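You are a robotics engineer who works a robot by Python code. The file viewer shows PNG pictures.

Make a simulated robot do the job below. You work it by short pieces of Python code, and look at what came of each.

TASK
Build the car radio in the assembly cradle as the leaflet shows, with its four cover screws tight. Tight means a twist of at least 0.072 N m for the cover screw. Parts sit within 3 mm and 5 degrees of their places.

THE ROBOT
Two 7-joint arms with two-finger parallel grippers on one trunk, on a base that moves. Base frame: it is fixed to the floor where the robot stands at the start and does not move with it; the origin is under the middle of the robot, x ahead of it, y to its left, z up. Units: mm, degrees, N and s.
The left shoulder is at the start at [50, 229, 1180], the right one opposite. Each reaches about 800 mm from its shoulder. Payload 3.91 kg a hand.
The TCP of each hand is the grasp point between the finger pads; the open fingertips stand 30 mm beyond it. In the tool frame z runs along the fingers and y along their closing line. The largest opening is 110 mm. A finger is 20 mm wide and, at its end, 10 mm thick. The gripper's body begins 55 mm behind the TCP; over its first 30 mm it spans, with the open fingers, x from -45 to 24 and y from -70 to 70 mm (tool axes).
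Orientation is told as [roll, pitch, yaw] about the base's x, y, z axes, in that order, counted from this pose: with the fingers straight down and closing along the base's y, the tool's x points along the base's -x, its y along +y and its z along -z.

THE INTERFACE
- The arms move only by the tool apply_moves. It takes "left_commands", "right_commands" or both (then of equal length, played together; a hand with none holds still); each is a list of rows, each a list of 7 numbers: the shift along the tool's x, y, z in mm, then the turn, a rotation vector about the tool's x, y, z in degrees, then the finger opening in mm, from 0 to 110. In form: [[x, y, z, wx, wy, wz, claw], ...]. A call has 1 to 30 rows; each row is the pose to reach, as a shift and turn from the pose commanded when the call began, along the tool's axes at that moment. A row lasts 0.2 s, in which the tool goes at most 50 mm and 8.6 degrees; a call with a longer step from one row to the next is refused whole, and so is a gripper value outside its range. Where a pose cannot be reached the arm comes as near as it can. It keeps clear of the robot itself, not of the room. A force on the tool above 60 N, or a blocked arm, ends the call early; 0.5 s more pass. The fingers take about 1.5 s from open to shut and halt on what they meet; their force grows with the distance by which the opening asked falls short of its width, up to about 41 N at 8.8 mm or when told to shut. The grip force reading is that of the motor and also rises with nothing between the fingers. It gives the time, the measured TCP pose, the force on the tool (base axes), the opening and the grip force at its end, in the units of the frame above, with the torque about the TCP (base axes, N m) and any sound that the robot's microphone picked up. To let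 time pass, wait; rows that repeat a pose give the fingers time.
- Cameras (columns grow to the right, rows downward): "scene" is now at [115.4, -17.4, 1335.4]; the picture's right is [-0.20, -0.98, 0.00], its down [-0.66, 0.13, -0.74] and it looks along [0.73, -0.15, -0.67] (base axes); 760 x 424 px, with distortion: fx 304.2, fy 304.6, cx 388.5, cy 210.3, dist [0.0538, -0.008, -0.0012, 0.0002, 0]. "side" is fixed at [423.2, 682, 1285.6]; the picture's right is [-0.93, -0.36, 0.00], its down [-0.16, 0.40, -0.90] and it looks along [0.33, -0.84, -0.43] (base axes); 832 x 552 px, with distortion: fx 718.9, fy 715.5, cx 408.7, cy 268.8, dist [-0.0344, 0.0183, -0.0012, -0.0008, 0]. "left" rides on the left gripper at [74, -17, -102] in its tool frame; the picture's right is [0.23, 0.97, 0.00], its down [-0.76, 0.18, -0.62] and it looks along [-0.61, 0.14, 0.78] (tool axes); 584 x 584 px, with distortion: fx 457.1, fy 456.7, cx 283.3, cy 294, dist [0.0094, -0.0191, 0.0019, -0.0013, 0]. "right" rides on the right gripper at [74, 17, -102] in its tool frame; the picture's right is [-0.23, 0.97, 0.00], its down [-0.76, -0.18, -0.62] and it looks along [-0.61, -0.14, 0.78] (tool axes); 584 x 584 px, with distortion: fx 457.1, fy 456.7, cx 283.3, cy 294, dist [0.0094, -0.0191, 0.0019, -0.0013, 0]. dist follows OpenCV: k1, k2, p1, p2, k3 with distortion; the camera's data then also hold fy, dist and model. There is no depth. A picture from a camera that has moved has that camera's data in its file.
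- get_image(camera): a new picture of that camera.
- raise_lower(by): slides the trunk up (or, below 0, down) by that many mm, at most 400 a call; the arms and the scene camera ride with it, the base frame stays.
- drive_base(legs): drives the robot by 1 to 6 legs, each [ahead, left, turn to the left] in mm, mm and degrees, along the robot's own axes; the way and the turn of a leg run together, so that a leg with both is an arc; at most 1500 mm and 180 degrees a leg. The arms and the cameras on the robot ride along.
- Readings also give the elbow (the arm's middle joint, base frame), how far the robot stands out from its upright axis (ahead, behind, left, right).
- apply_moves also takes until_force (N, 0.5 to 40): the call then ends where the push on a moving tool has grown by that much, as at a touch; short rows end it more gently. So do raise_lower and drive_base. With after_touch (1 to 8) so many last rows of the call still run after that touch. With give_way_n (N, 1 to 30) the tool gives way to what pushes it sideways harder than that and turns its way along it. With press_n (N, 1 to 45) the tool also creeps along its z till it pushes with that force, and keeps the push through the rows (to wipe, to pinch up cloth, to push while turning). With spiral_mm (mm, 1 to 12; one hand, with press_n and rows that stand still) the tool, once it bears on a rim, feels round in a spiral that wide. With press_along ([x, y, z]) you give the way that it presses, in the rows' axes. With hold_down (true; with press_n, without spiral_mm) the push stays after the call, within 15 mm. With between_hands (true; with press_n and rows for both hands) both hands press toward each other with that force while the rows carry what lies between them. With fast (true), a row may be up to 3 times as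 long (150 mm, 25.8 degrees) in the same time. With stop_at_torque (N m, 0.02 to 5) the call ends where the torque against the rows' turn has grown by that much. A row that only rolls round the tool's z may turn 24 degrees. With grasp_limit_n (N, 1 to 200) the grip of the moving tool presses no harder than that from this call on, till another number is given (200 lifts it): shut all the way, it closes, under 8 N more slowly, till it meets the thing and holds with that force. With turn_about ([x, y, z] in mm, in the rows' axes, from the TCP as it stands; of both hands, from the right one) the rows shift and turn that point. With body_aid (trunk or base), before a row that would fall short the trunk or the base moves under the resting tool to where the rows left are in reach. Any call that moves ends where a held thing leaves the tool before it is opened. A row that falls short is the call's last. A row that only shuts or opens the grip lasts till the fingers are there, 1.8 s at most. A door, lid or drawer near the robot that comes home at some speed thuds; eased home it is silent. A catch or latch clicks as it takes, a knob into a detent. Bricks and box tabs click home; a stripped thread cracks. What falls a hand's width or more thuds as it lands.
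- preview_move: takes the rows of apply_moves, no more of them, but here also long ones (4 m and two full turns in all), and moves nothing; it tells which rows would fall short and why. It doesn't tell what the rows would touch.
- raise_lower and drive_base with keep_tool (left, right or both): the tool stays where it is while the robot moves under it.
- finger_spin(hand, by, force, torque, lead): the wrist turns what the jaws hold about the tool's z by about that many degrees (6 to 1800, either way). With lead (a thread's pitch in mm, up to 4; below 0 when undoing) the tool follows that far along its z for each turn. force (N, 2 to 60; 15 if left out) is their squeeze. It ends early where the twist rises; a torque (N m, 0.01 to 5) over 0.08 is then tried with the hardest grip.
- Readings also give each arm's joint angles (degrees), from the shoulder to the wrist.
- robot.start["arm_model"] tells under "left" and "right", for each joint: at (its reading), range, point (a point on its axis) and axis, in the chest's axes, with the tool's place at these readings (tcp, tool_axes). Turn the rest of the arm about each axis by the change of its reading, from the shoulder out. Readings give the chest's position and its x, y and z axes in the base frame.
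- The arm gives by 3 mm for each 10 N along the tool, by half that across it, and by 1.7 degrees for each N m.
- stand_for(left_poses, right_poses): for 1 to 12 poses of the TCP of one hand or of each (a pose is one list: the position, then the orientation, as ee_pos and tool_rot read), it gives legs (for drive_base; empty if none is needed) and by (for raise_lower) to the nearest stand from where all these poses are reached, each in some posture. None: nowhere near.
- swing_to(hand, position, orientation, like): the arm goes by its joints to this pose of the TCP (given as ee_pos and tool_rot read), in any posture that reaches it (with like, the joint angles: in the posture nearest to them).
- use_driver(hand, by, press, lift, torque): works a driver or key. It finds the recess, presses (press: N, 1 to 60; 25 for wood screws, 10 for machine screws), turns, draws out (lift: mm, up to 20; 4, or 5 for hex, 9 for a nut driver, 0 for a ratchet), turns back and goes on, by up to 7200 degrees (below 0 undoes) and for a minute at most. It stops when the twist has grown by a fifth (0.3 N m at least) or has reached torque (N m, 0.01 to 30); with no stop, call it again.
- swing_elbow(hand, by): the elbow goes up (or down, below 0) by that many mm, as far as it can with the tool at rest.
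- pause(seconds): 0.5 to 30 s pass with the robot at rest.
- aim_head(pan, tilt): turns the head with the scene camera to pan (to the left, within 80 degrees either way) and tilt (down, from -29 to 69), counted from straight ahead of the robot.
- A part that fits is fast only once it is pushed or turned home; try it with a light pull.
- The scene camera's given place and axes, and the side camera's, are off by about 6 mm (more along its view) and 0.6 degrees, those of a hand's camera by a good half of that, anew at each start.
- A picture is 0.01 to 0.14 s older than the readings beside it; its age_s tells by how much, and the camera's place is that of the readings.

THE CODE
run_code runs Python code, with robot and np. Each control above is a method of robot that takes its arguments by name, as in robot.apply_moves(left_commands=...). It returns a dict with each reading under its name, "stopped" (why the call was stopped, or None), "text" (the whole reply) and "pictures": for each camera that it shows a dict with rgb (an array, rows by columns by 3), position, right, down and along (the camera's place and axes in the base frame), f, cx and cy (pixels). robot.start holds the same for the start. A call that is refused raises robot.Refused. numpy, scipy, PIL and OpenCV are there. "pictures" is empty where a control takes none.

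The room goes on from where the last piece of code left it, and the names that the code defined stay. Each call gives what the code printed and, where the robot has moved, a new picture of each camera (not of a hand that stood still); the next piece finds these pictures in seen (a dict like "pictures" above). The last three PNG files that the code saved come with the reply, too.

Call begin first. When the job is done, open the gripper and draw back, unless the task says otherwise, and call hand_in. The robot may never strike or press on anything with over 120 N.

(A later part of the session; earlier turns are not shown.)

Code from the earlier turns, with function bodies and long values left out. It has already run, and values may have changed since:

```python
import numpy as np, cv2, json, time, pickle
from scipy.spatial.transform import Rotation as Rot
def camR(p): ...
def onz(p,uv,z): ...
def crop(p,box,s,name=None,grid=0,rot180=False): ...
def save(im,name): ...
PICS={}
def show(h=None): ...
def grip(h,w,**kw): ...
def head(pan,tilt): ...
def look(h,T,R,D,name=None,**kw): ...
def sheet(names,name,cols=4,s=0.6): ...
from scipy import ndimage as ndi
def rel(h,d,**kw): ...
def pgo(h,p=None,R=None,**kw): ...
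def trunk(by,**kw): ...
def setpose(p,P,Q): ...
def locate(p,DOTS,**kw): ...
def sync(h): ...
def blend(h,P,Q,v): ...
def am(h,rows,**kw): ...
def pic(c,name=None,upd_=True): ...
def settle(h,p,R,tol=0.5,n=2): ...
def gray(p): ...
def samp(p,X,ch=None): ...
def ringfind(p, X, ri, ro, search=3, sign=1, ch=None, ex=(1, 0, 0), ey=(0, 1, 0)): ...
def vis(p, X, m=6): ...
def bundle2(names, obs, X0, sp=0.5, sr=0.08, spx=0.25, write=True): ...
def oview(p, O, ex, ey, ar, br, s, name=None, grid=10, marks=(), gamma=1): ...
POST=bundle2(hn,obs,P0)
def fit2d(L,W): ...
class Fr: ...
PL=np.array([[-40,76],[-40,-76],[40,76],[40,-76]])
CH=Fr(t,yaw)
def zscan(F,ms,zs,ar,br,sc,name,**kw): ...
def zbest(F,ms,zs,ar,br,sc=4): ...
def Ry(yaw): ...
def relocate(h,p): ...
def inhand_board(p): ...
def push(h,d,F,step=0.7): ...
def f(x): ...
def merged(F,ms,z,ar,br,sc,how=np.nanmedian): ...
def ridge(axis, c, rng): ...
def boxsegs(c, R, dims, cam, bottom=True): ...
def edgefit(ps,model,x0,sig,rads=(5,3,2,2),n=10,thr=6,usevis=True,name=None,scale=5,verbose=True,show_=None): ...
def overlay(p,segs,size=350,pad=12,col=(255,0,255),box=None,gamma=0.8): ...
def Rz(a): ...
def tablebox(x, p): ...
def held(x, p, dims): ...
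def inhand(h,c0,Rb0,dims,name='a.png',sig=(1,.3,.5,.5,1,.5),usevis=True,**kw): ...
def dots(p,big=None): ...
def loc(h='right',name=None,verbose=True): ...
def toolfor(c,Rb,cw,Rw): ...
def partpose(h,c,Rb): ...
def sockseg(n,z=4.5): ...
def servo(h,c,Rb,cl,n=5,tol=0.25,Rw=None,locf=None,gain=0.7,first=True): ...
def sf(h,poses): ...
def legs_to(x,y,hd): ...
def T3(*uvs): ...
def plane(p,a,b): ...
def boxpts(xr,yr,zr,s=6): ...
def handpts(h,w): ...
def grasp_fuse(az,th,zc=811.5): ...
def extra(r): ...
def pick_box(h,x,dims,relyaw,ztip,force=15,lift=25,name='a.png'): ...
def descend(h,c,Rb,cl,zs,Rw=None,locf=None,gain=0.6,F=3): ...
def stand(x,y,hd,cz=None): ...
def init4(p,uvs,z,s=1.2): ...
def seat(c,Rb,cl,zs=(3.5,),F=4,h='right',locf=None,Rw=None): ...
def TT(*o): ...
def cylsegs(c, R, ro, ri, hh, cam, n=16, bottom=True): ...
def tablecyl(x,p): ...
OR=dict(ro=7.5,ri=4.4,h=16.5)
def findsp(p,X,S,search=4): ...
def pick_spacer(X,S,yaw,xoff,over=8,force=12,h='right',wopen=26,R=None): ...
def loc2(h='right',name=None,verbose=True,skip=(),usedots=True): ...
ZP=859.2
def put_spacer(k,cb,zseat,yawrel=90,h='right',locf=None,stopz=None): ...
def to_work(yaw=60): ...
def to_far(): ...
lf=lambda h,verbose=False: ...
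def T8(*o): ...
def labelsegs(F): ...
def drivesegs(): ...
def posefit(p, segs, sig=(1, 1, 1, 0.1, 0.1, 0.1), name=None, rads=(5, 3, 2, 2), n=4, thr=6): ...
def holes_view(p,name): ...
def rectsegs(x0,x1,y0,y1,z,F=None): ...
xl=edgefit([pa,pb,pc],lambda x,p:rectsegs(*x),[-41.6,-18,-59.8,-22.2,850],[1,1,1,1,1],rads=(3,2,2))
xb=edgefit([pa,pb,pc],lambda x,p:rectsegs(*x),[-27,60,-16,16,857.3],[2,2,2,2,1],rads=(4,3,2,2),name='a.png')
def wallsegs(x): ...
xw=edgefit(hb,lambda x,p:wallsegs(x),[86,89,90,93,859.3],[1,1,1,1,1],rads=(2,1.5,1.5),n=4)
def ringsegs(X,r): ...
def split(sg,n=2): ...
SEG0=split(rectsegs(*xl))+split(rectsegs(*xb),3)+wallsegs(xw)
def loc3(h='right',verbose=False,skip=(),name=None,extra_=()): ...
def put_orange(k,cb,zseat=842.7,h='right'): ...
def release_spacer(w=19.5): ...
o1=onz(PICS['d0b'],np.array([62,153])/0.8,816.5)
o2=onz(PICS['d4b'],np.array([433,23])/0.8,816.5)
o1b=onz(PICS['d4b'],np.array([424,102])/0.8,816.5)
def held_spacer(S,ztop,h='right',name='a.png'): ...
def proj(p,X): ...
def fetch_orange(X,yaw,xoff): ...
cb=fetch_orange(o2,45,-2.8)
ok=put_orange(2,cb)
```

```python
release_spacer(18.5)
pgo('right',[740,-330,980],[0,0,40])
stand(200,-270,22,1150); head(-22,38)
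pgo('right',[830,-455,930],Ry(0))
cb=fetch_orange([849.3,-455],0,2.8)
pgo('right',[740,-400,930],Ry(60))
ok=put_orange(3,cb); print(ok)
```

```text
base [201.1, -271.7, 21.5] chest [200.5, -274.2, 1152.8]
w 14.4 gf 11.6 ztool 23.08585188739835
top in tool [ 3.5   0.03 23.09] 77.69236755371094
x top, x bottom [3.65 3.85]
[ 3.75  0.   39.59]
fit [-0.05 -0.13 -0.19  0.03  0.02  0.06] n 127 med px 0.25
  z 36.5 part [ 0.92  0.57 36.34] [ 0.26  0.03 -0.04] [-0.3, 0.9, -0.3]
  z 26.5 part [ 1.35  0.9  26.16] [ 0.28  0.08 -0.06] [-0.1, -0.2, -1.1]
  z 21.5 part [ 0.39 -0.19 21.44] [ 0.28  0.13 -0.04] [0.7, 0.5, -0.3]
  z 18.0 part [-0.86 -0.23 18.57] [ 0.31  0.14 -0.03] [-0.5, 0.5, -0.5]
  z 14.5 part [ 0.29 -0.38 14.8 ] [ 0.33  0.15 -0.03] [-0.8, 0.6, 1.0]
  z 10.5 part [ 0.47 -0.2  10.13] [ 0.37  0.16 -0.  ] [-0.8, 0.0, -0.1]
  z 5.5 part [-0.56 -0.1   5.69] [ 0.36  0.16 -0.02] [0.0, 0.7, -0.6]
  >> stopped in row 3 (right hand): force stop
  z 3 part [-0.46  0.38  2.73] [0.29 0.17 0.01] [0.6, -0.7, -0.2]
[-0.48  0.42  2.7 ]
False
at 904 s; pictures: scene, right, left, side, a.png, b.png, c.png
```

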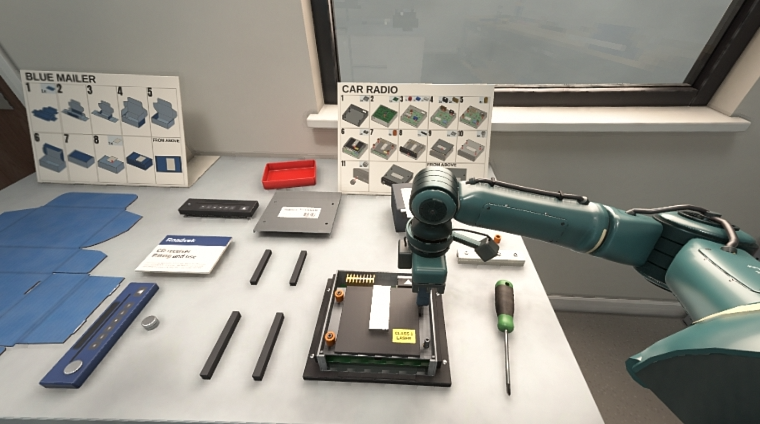

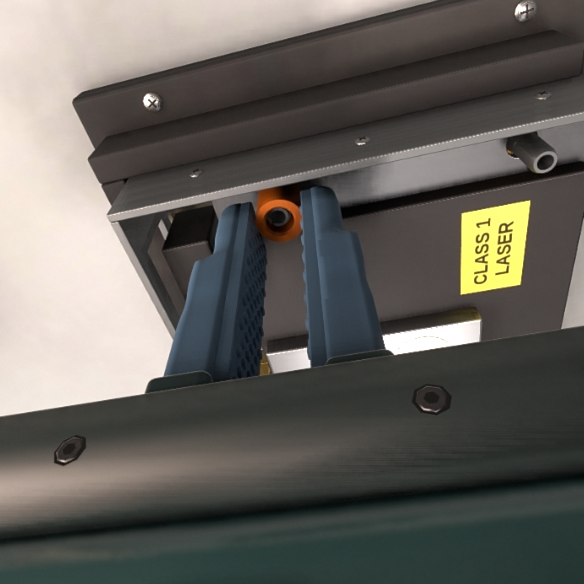

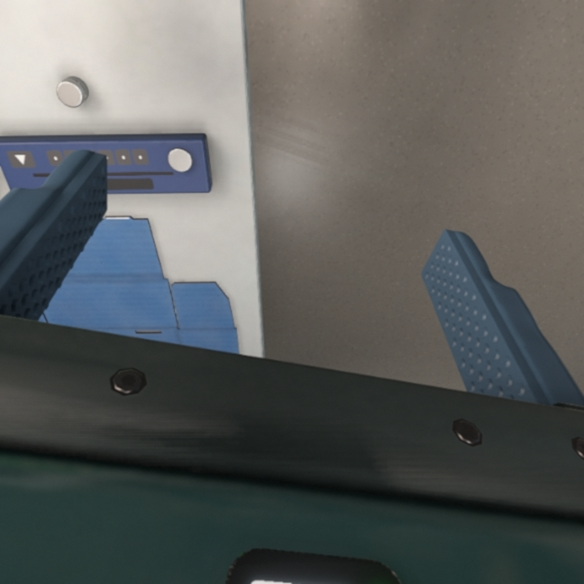

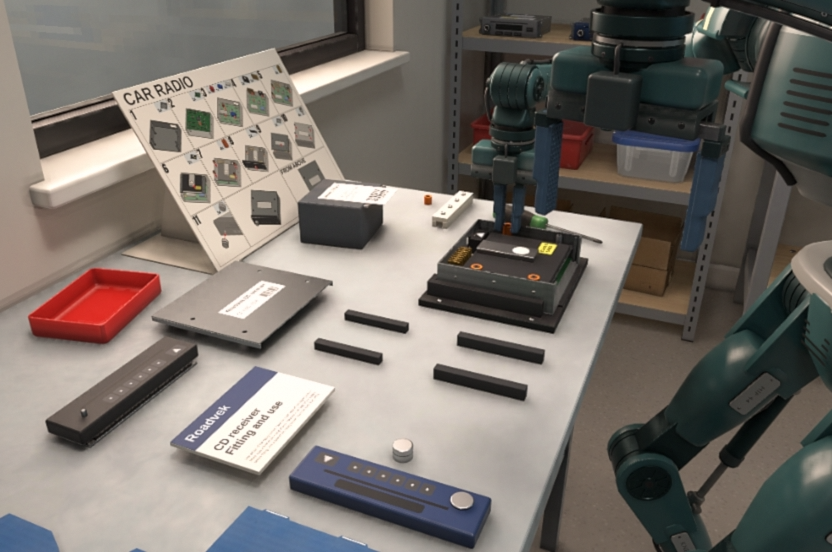

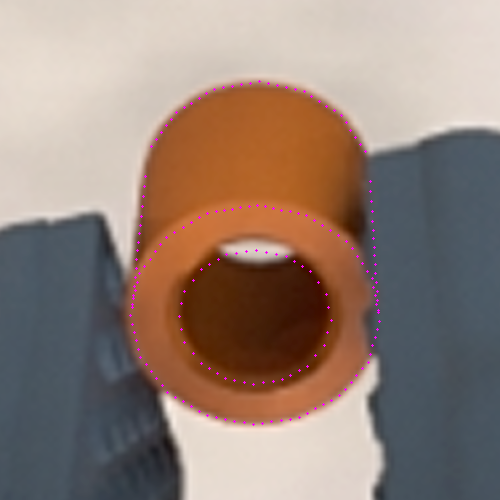

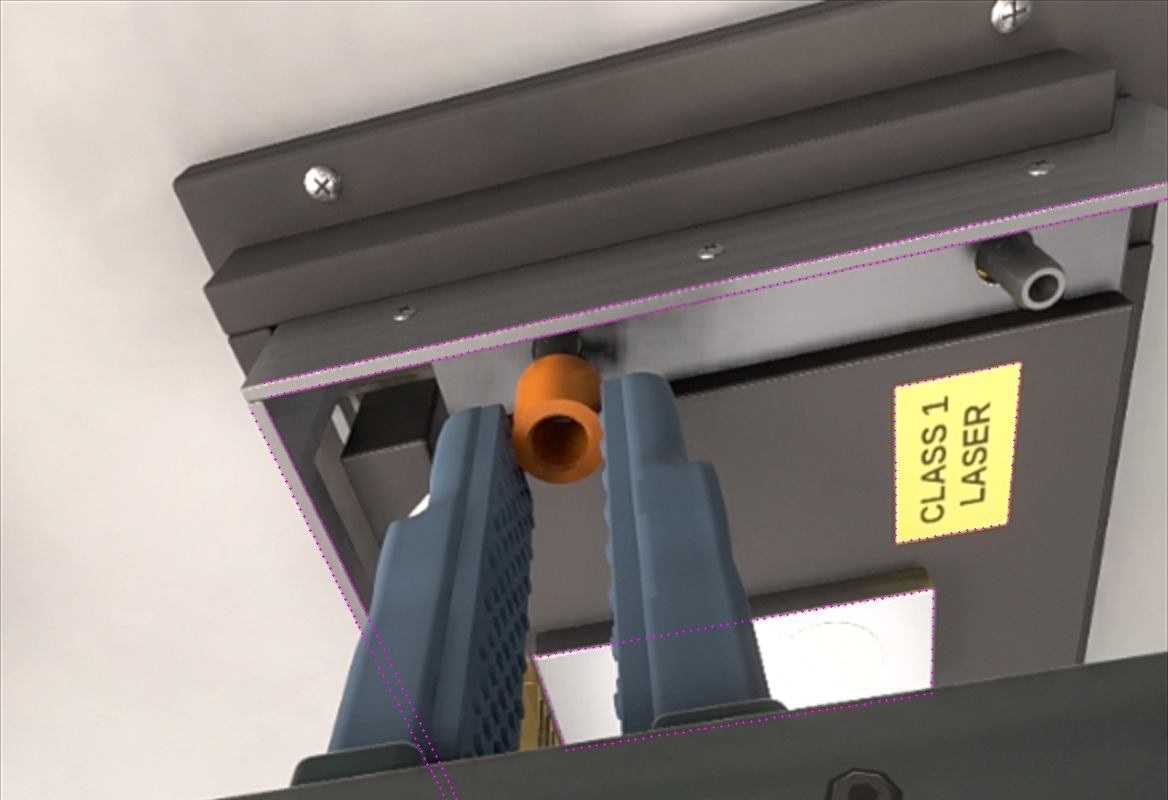

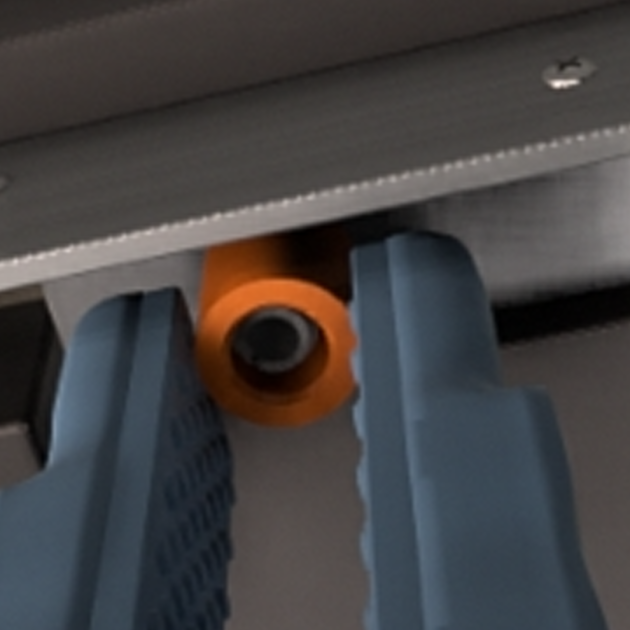

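```python
import inspect
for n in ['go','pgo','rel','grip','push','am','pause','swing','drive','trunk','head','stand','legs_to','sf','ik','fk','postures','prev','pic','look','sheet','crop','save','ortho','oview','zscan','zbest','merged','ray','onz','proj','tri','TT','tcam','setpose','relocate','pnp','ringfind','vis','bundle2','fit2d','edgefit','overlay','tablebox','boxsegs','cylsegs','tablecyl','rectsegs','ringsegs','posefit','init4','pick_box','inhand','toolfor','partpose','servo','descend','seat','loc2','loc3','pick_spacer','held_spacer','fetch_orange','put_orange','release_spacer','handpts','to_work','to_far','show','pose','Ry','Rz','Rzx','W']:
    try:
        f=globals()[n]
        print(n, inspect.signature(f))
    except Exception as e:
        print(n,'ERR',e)
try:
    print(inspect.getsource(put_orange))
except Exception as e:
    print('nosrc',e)
show('right')
```

```text
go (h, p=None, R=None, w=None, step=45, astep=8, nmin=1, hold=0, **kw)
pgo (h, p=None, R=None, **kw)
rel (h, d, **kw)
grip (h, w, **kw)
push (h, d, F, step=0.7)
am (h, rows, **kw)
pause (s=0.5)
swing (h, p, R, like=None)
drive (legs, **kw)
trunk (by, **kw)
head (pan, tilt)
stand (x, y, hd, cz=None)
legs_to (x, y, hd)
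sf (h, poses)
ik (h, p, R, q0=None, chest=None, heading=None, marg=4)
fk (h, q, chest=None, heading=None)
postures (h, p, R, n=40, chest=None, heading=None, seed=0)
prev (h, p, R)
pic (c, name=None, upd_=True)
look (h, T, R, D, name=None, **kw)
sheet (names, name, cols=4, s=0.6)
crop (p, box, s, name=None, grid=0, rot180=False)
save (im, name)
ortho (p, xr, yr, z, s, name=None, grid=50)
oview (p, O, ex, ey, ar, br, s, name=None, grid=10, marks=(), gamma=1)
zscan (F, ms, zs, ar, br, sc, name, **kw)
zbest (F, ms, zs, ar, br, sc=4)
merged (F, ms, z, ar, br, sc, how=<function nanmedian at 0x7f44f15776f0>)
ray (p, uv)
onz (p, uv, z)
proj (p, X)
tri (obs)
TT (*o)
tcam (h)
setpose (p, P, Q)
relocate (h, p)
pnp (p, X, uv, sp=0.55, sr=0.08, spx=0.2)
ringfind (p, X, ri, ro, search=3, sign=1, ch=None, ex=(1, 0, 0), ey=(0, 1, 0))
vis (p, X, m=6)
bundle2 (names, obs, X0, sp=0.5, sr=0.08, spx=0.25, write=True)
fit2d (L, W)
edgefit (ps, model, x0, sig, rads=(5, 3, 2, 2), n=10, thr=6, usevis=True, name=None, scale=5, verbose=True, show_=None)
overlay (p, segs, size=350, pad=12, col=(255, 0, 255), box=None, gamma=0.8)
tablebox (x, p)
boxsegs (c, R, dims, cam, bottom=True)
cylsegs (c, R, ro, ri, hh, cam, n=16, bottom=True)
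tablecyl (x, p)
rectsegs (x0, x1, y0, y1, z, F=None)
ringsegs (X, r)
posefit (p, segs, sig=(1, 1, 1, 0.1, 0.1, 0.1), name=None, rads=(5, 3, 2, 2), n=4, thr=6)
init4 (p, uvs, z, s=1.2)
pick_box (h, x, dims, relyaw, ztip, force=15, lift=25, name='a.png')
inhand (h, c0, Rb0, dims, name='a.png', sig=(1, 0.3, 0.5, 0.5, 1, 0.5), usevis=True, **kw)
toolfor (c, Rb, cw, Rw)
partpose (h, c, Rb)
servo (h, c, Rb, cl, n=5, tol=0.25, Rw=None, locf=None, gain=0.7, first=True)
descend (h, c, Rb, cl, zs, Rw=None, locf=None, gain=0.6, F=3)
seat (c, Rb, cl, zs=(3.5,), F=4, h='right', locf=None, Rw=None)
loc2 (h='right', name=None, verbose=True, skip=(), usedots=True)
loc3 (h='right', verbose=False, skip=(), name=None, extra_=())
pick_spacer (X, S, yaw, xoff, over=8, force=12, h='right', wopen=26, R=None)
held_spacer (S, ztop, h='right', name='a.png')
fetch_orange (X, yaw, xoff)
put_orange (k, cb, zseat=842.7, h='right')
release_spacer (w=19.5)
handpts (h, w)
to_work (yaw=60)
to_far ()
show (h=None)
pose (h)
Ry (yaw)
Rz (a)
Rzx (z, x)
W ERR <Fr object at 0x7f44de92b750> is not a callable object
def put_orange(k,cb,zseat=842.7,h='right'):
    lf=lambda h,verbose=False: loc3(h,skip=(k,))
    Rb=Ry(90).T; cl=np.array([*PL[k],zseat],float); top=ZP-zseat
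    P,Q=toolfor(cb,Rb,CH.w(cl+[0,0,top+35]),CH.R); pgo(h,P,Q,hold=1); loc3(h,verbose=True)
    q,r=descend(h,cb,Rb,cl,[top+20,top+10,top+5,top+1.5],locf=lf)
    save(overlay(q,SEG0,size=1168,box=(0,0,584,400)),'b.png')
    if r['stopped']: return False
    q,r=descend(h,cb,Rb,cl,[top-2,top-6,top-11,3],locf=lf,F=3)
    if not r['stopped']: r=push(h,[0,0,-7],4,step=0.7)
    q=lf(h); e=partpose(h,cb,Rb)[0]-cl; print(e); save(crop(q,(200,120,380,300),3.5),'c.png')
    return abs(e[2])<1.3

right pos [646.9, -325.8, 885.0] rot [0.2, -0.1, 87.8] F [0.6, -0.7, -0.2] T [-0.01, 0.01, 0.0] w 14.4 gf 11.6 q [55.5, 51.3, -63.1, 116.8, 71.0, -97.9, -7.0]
at 904 s; pictures: none, as the robot has not moved
```

```python
cb=np.array([3.75,0,39.59]); Rb=Ry(90).T; cl=np.array([*PL[3],842.7],float); lf=lambda h,verbose=False: loc3(h,skip=(3,))
q=lf('right'); print(partpose('right',cb,Rb)[0]-cl)
q,r=descend('right',cb,Rb,cl,[2.0],locf=lf,F=4)
r=push('right',[0,0,-6],5,step=0.7)
q=lf('right'); print(partpose('right',cb,Rb)[0]-cl); save(crop(q,(200,120,380,300),3.5),'c.png')
```

```text
[-0.47  0.43  2.68]
  z 2.0 part [0.46 0.33 1.79] [ 0.35  0.15 -0.01] [-0.2, 0.2, 0.2]
  >> stopped in row 9 (right hand): force stop
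   push -> [647.8, -325.0, 882.5] [1.1, 0.1, 0.8] [-0.05, 0.02, 0.03] w 14.4
[-0.18  0.38 -0.73]
at 906 s; pictures: scene, right, side, c.png
```

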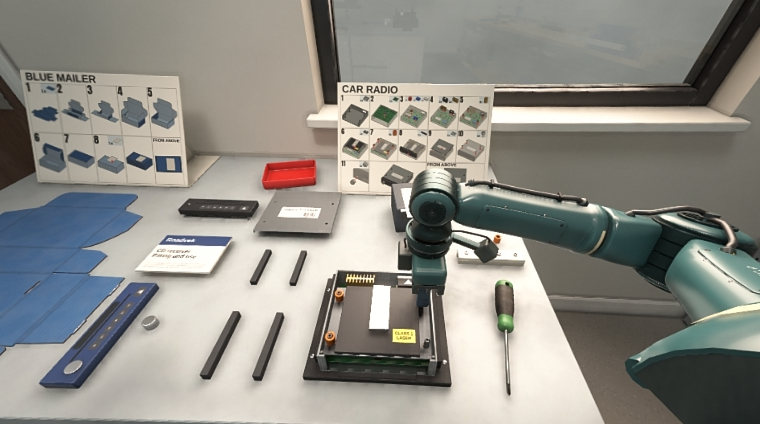

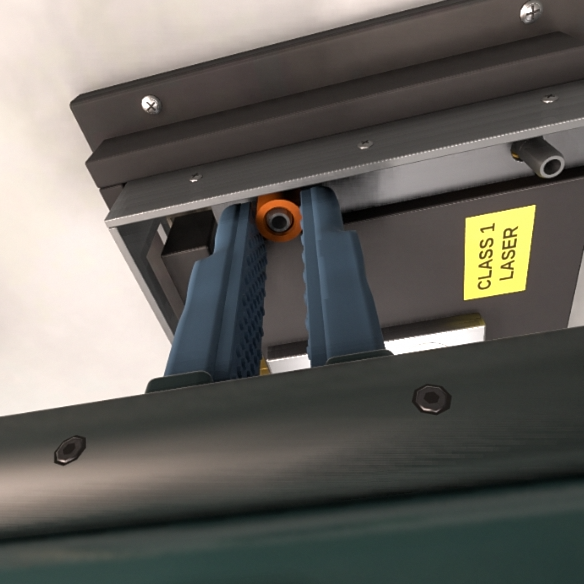

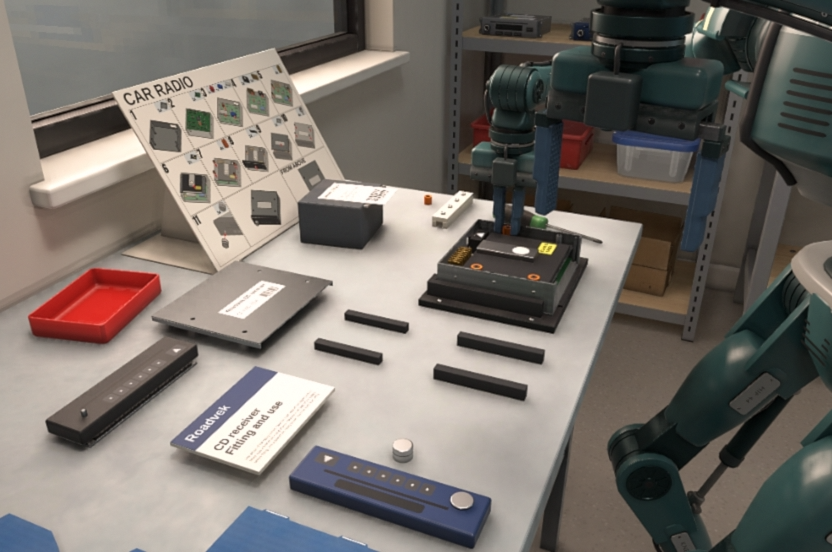

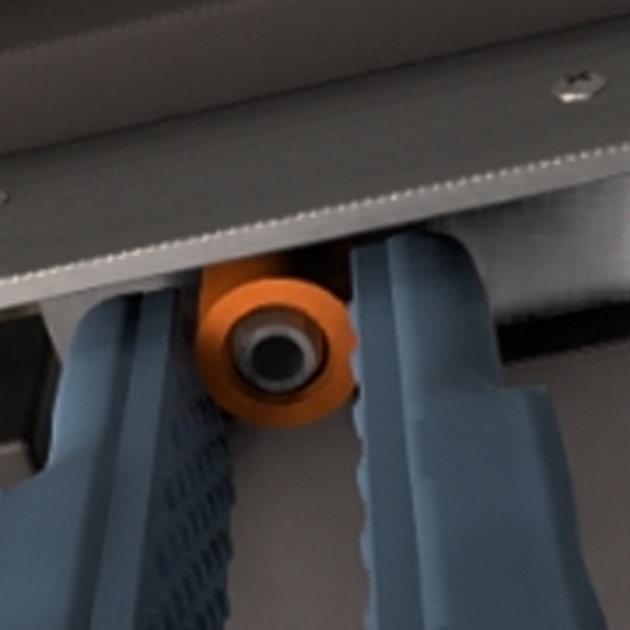

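```python
release_spacer(19)
q=loc3('right',skip=(0,2,3)); save(crop(q,(100,0,584,380),2),'c.png')
pgo('right',[740,-400,945],Ry(45))
pgo('right',[830,-523,930],Ry(0)); cb=fetch_orange([845,-523],0,2.8)
show('right')
```

```text
w 13.9 gf 10.2 ztool 21.345260588093197
top in tool [ 1.85 -0.08 21.35] 82.57756042480469
x top, x bottom [1.95 2.3 ]
[ 2.13  0.   37.85]
right pos [847.3, -521.5, 921.9] rot [0.3, 0.0, 0.2] F [-0.2, 0.2, -0.7] T [0.04, 0.03, 0.01] w 13.9 gf 10.7 q [64.1, 59.2, -56.0, 70.6, 74.1, -96.0, 28.1]
at 922 s; pictures: scene, right, side, c.png, a.png
```

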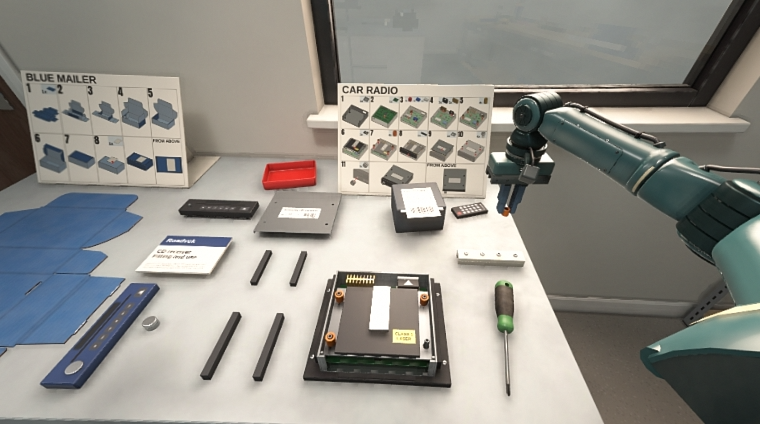

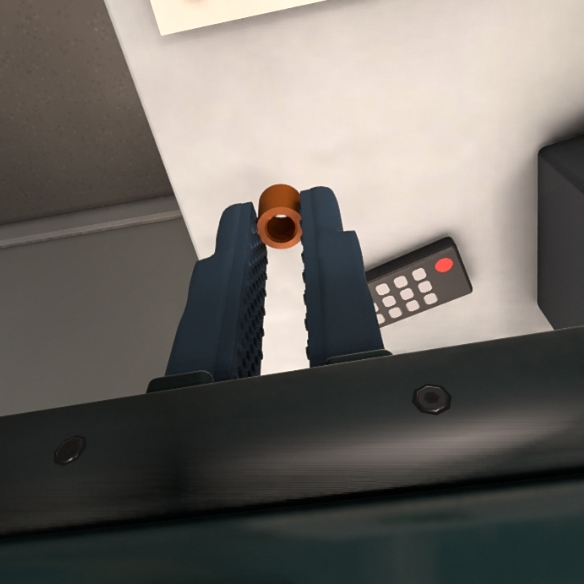

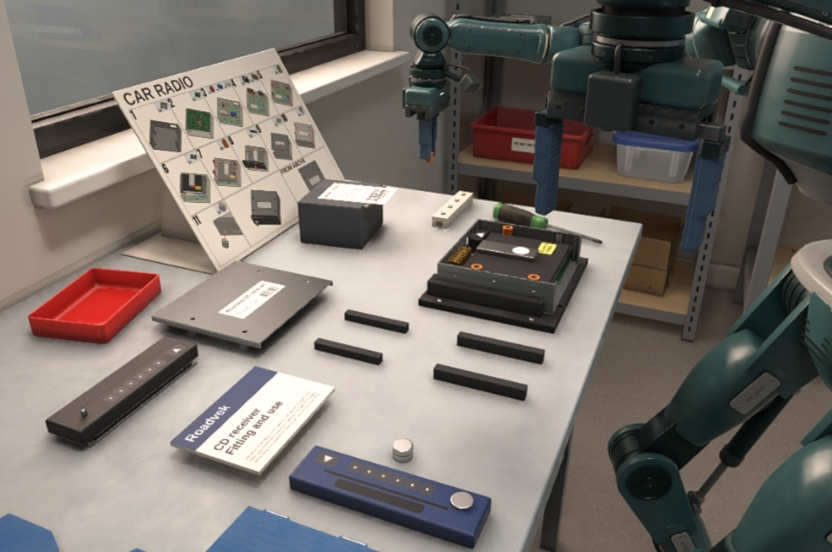

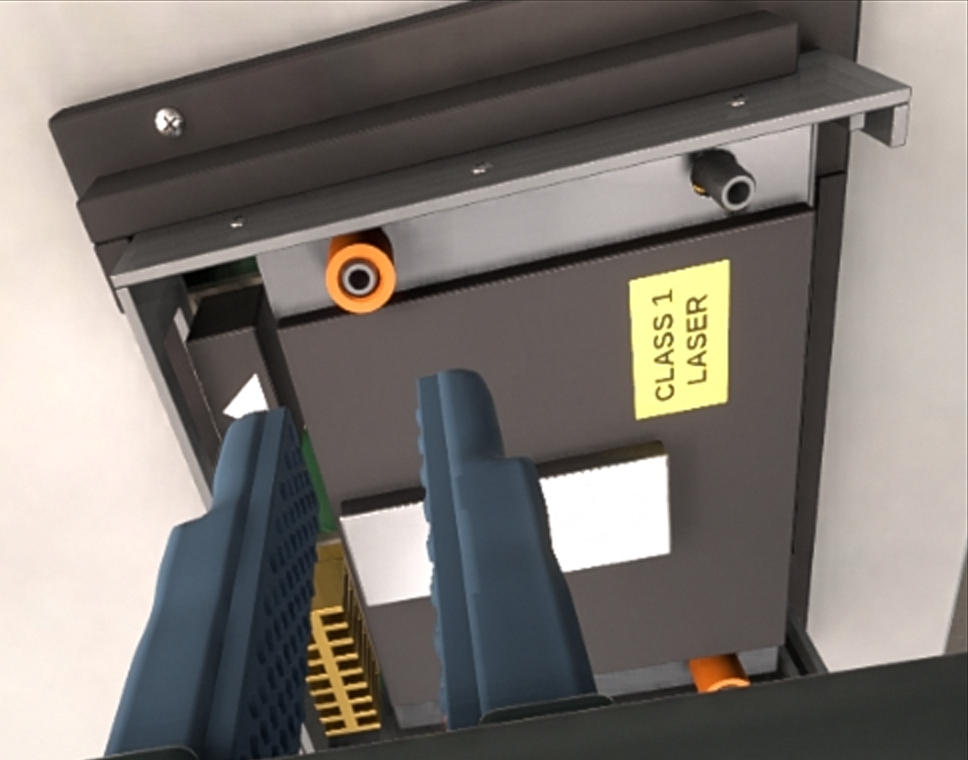

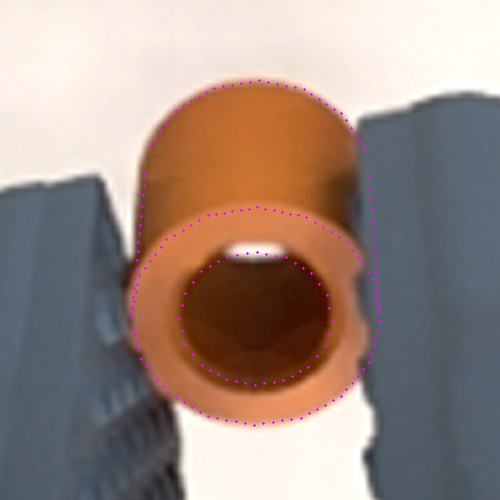

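```python
pgo('right',[740,-400,935],Ry(60))
print(put_orange(1,cb)); show('right')
```

```text
fit [ 0.98 -0.66 -0.37  0.    0.07  0.01] n 91 med px 0.24
  z 36.5 part [ 1.2   2.15 37.34] [ 0.22 -0.06 -0.1 ] [-0.9, -0.1, 0.5]
  z 26.5 part [ 1.21  0.95 25.93] [ 0.24 -0.07 -0.1 ] [0.2, 0.1, -1.2]
  z 21.5 part [-0.   -0.03 22.07] [ 0.27 -0.05 -0.11] [-1.0, 0.6, 0.6]
  z 18.0 part [-0.11 -0.49 17.28] [ 0.27 -0.06 -0.1 ] [0.1, 0.3, -0.4]
  z 14.5 part [-0.09 -0.35 15.2 ] [ 0.31 -0.05 -0.09] [-0.3, 0.4, 0.9]
  >> stopped in row 2 (right hand): force stop
  z 10.5 part [ 0.5  -0.21 14.53] [ 0.32  0.01 -0.06] [0.3, 0.2, 0.6]
[ 0.44 -0.2  14.54]
False
right pos [567.3, -324.8, 895.0] rot [0.0, -0.3, 87.7] F [0.3, 0.2, 0.6] T [0.02, 0.02, 0.0] w 13.9 gf 10.3 q [57.1, 52.9, -68.2, 132.4, 72.1, -98.6, 8.3]
at 933 s; pictures: scene, right, side, b.png, c.png
```

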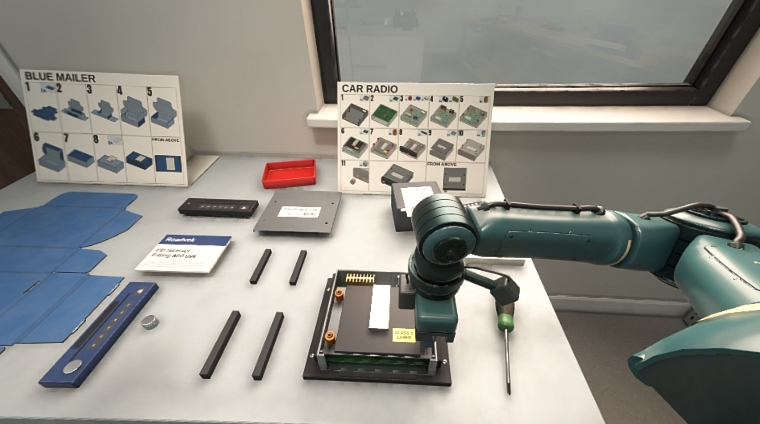

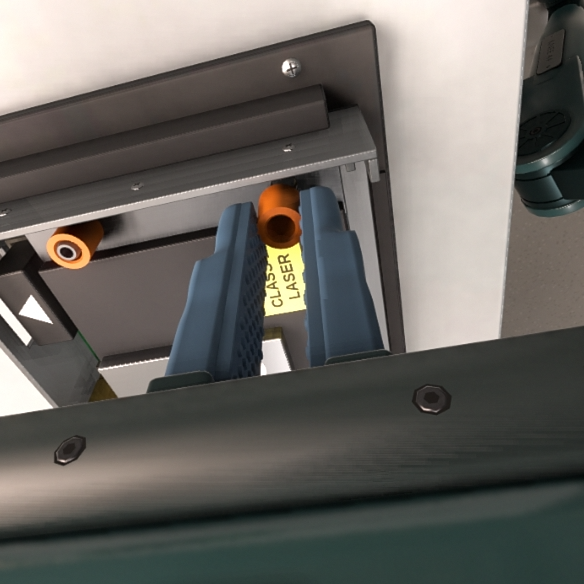

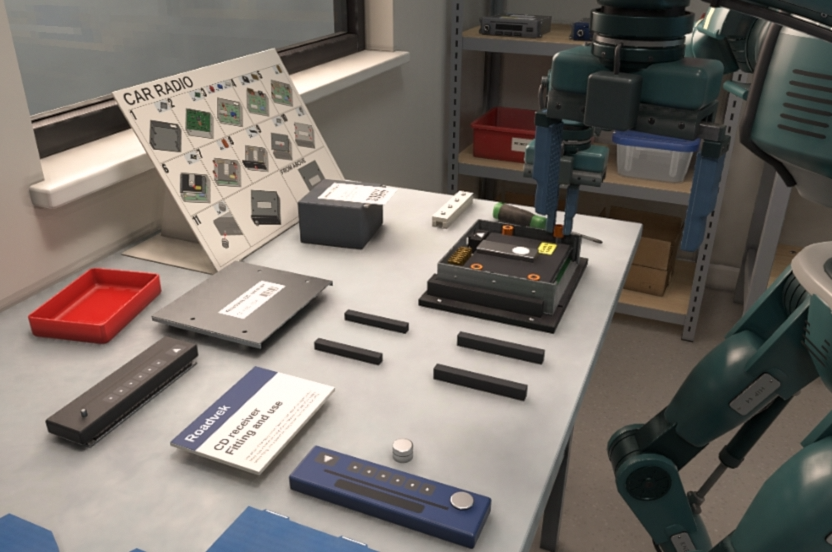

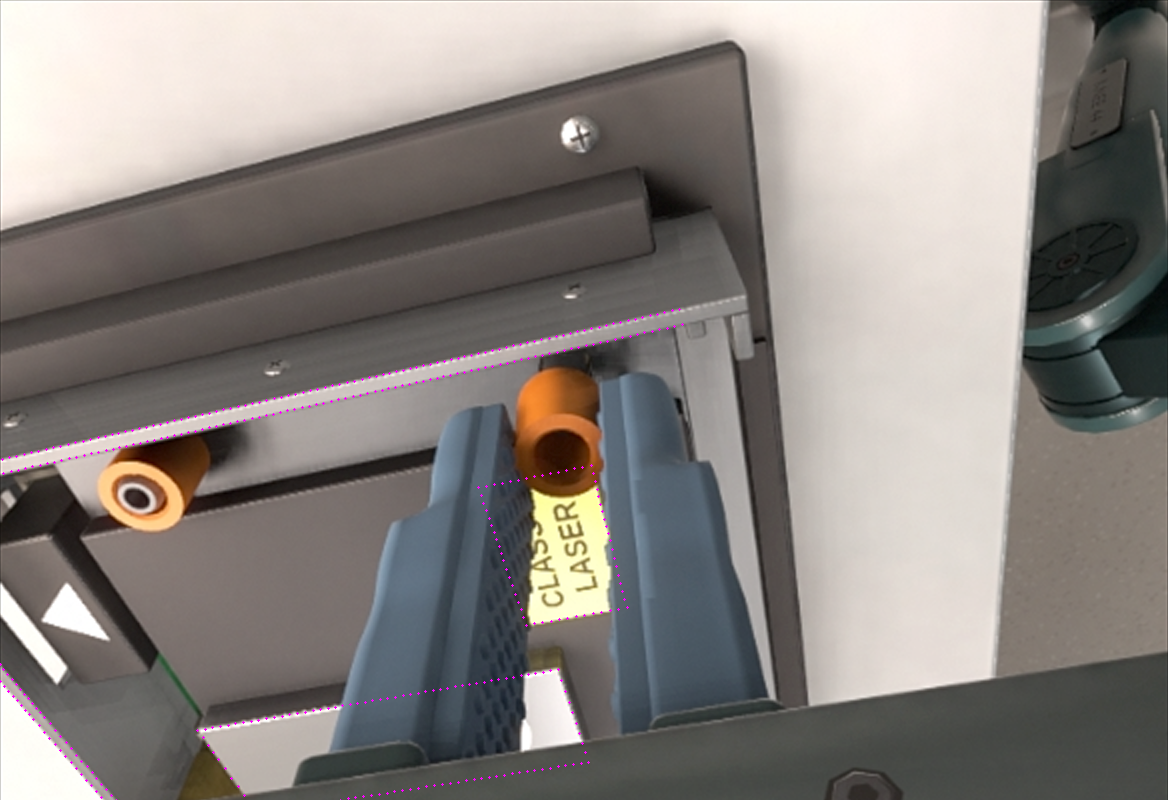

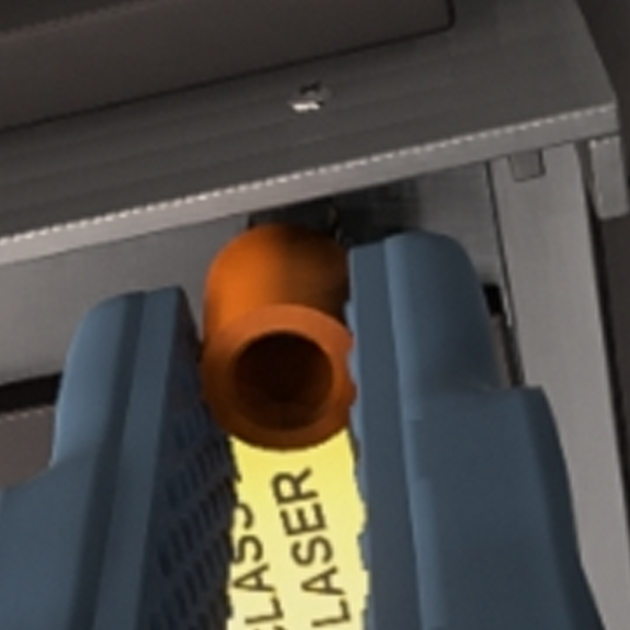

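```python
Rb=Ry(90).T; cl=np.array([*PL[1],842.7],float); lf=lambda h,verbose=False: loc3(h,skip=(1,))
q,r=descend('right',cb,Rb,cl+[-0.2,0,0],[14,11,7,3],locf=lf,F=4)
save(crop(q,(200,120,380,300),3.5),'c.png')
```

```text
z 14 part [ 0.71 -0.17 14.6 ] [ 0.33 -0.04 -0.1 ] [-0.1, 1.0, 0.1]
  z 11 part [-0.36 -0.17  9.99] [ 0.3  -0.02 -0.05] [0.3, 0.3, 0.5]
  z 7 part [-0.32 -0.11  7.36] [ 0.31 -0.05 -0.09] [0.9, 0.0, 0.1]
  z 3 part [-0.1  -0.09  2.6 ] [ 0.3  -0.06 -0.08] [-0.3, 0.1, 0.2]
at 936 s; pictures: scene, right, side, c.png
```

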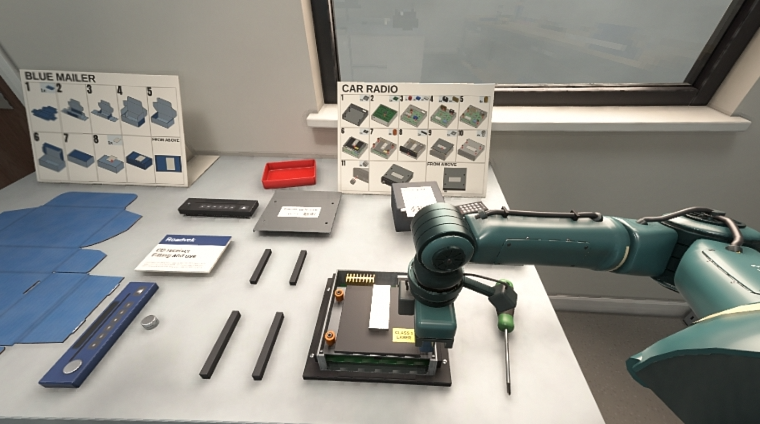

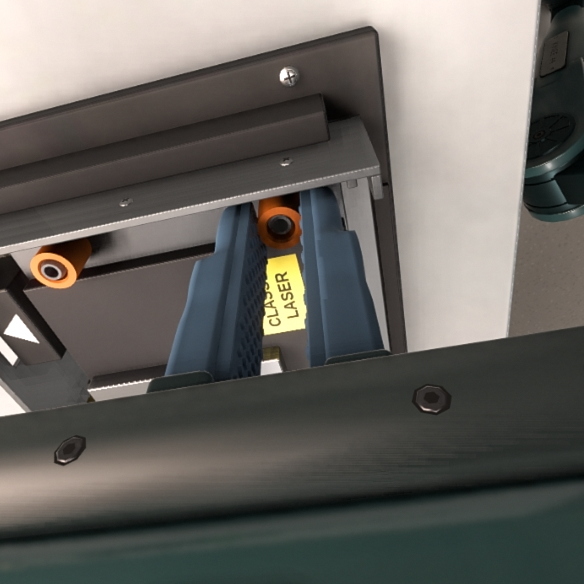

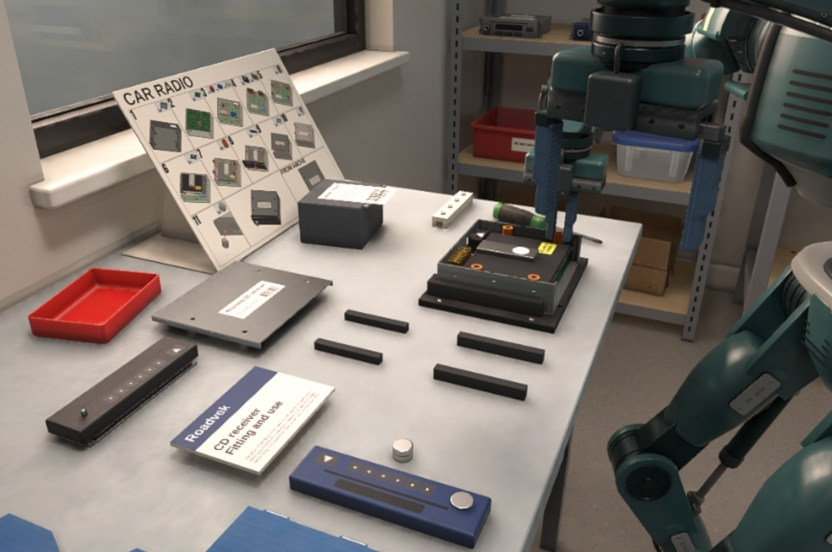

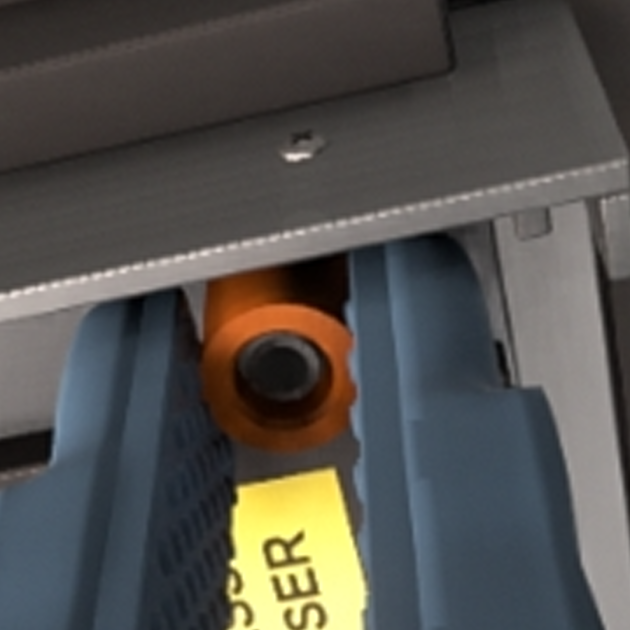

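```python
r=push('right',[0,0,-6],4.5,step=0.7)
q=lf('right'); print(partpose('right',cb,Rb)[0]-cl); save(crop(q,(200,120,380,300),3.5),'c.png')
release_spacer(19)
grip('right',60)
p=look('right',CH.w([-30,0,850]),[0,0,20],230,'all_or')
save(crop(p,(0,0,584,400),2),'a.png'); show('right')
```

```text
>> stopped in row 9 (right hand): force stop
   push -> [566.4, -323.5, 879.8] [0.2, 0.1, 0.1] [-0.04, -0.01, 0.01] w 13.8
[-0.04  0.38 -0.9 ]
right pos [556.1, -253.0, 977.5] rot [0.0, 0.1, 20.1] F [0.5, -0.6, 0.2] T [0.0, -0.01, -0.01] w 59.4 gf 0.0 q [80.2, 38.1, -76.1, 126.2, 88.5, -100.9, 88.5]
at 945 s; pictures: scene, right, side, c.png, a.png
```

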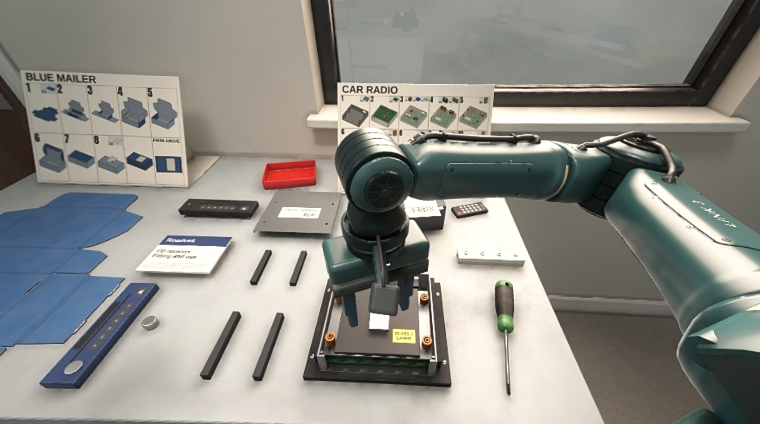

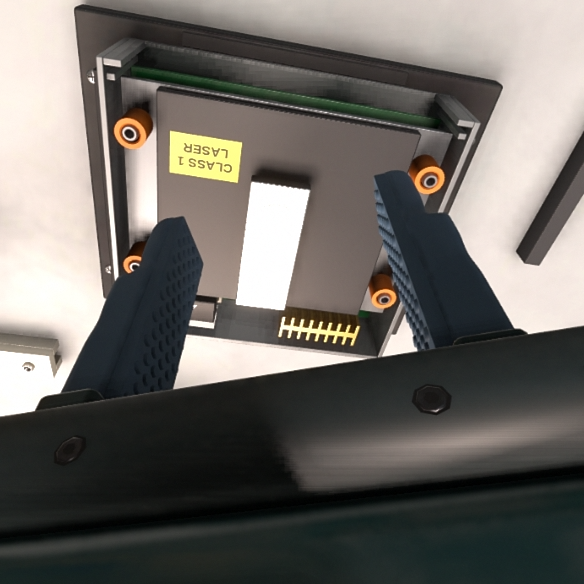

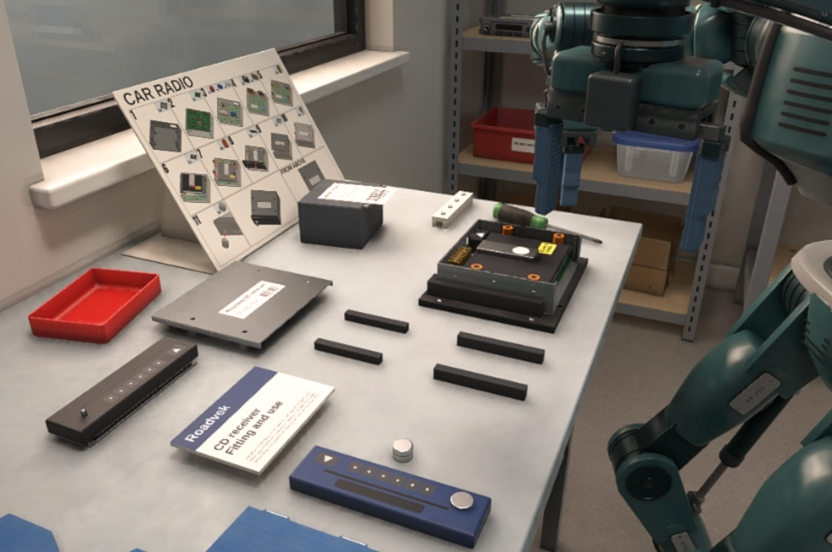

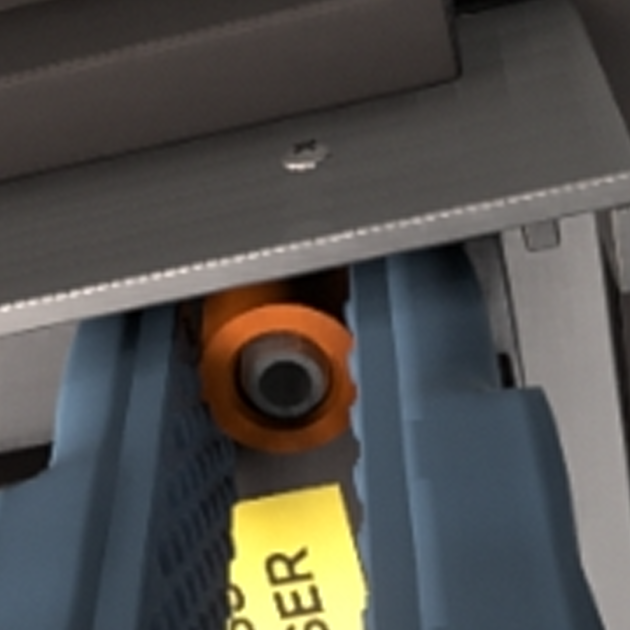

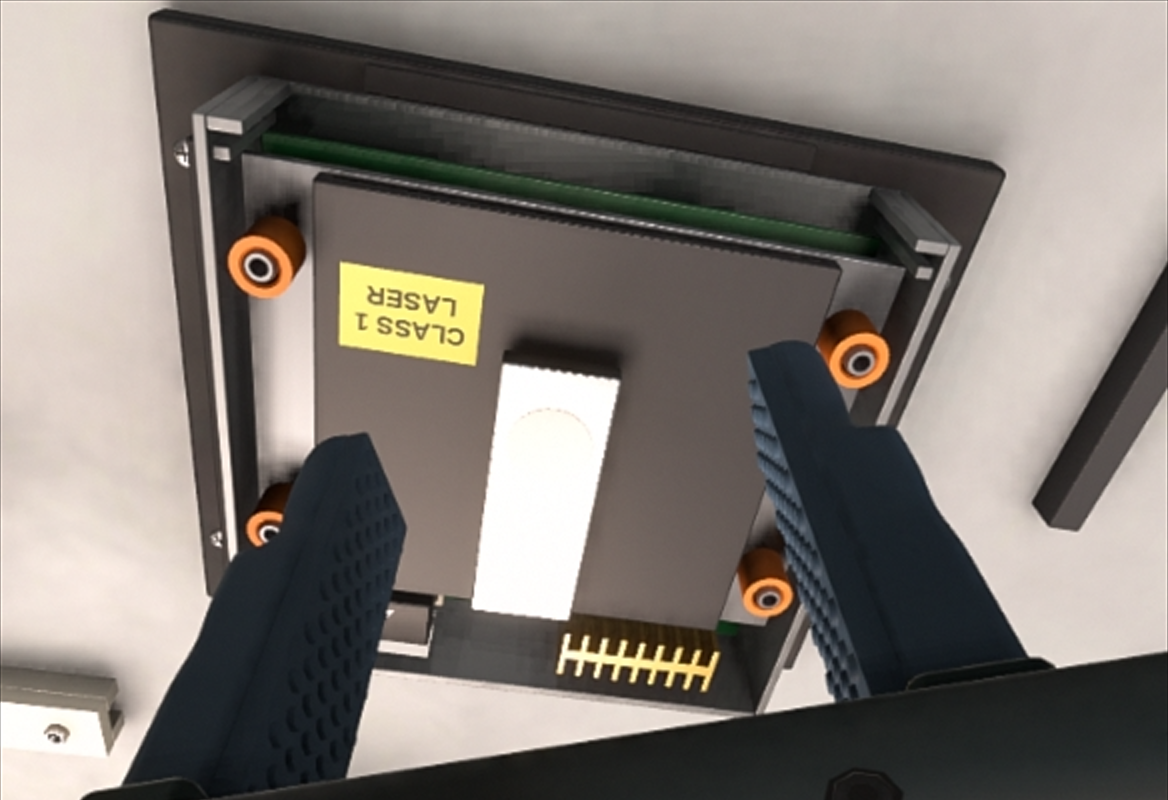

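```python
sheet(['leaf%d'%i for i in range(10)],'a.png',cols=4,s=0.6)
sheet(['face0','face1','face2'],'b.png',cols=2,s=1.2)
print(seen['scene']['position'])
```

```text
[ 318.3 -263.2 1312.3]
at 945 s; pictures: a.png, b.png
```

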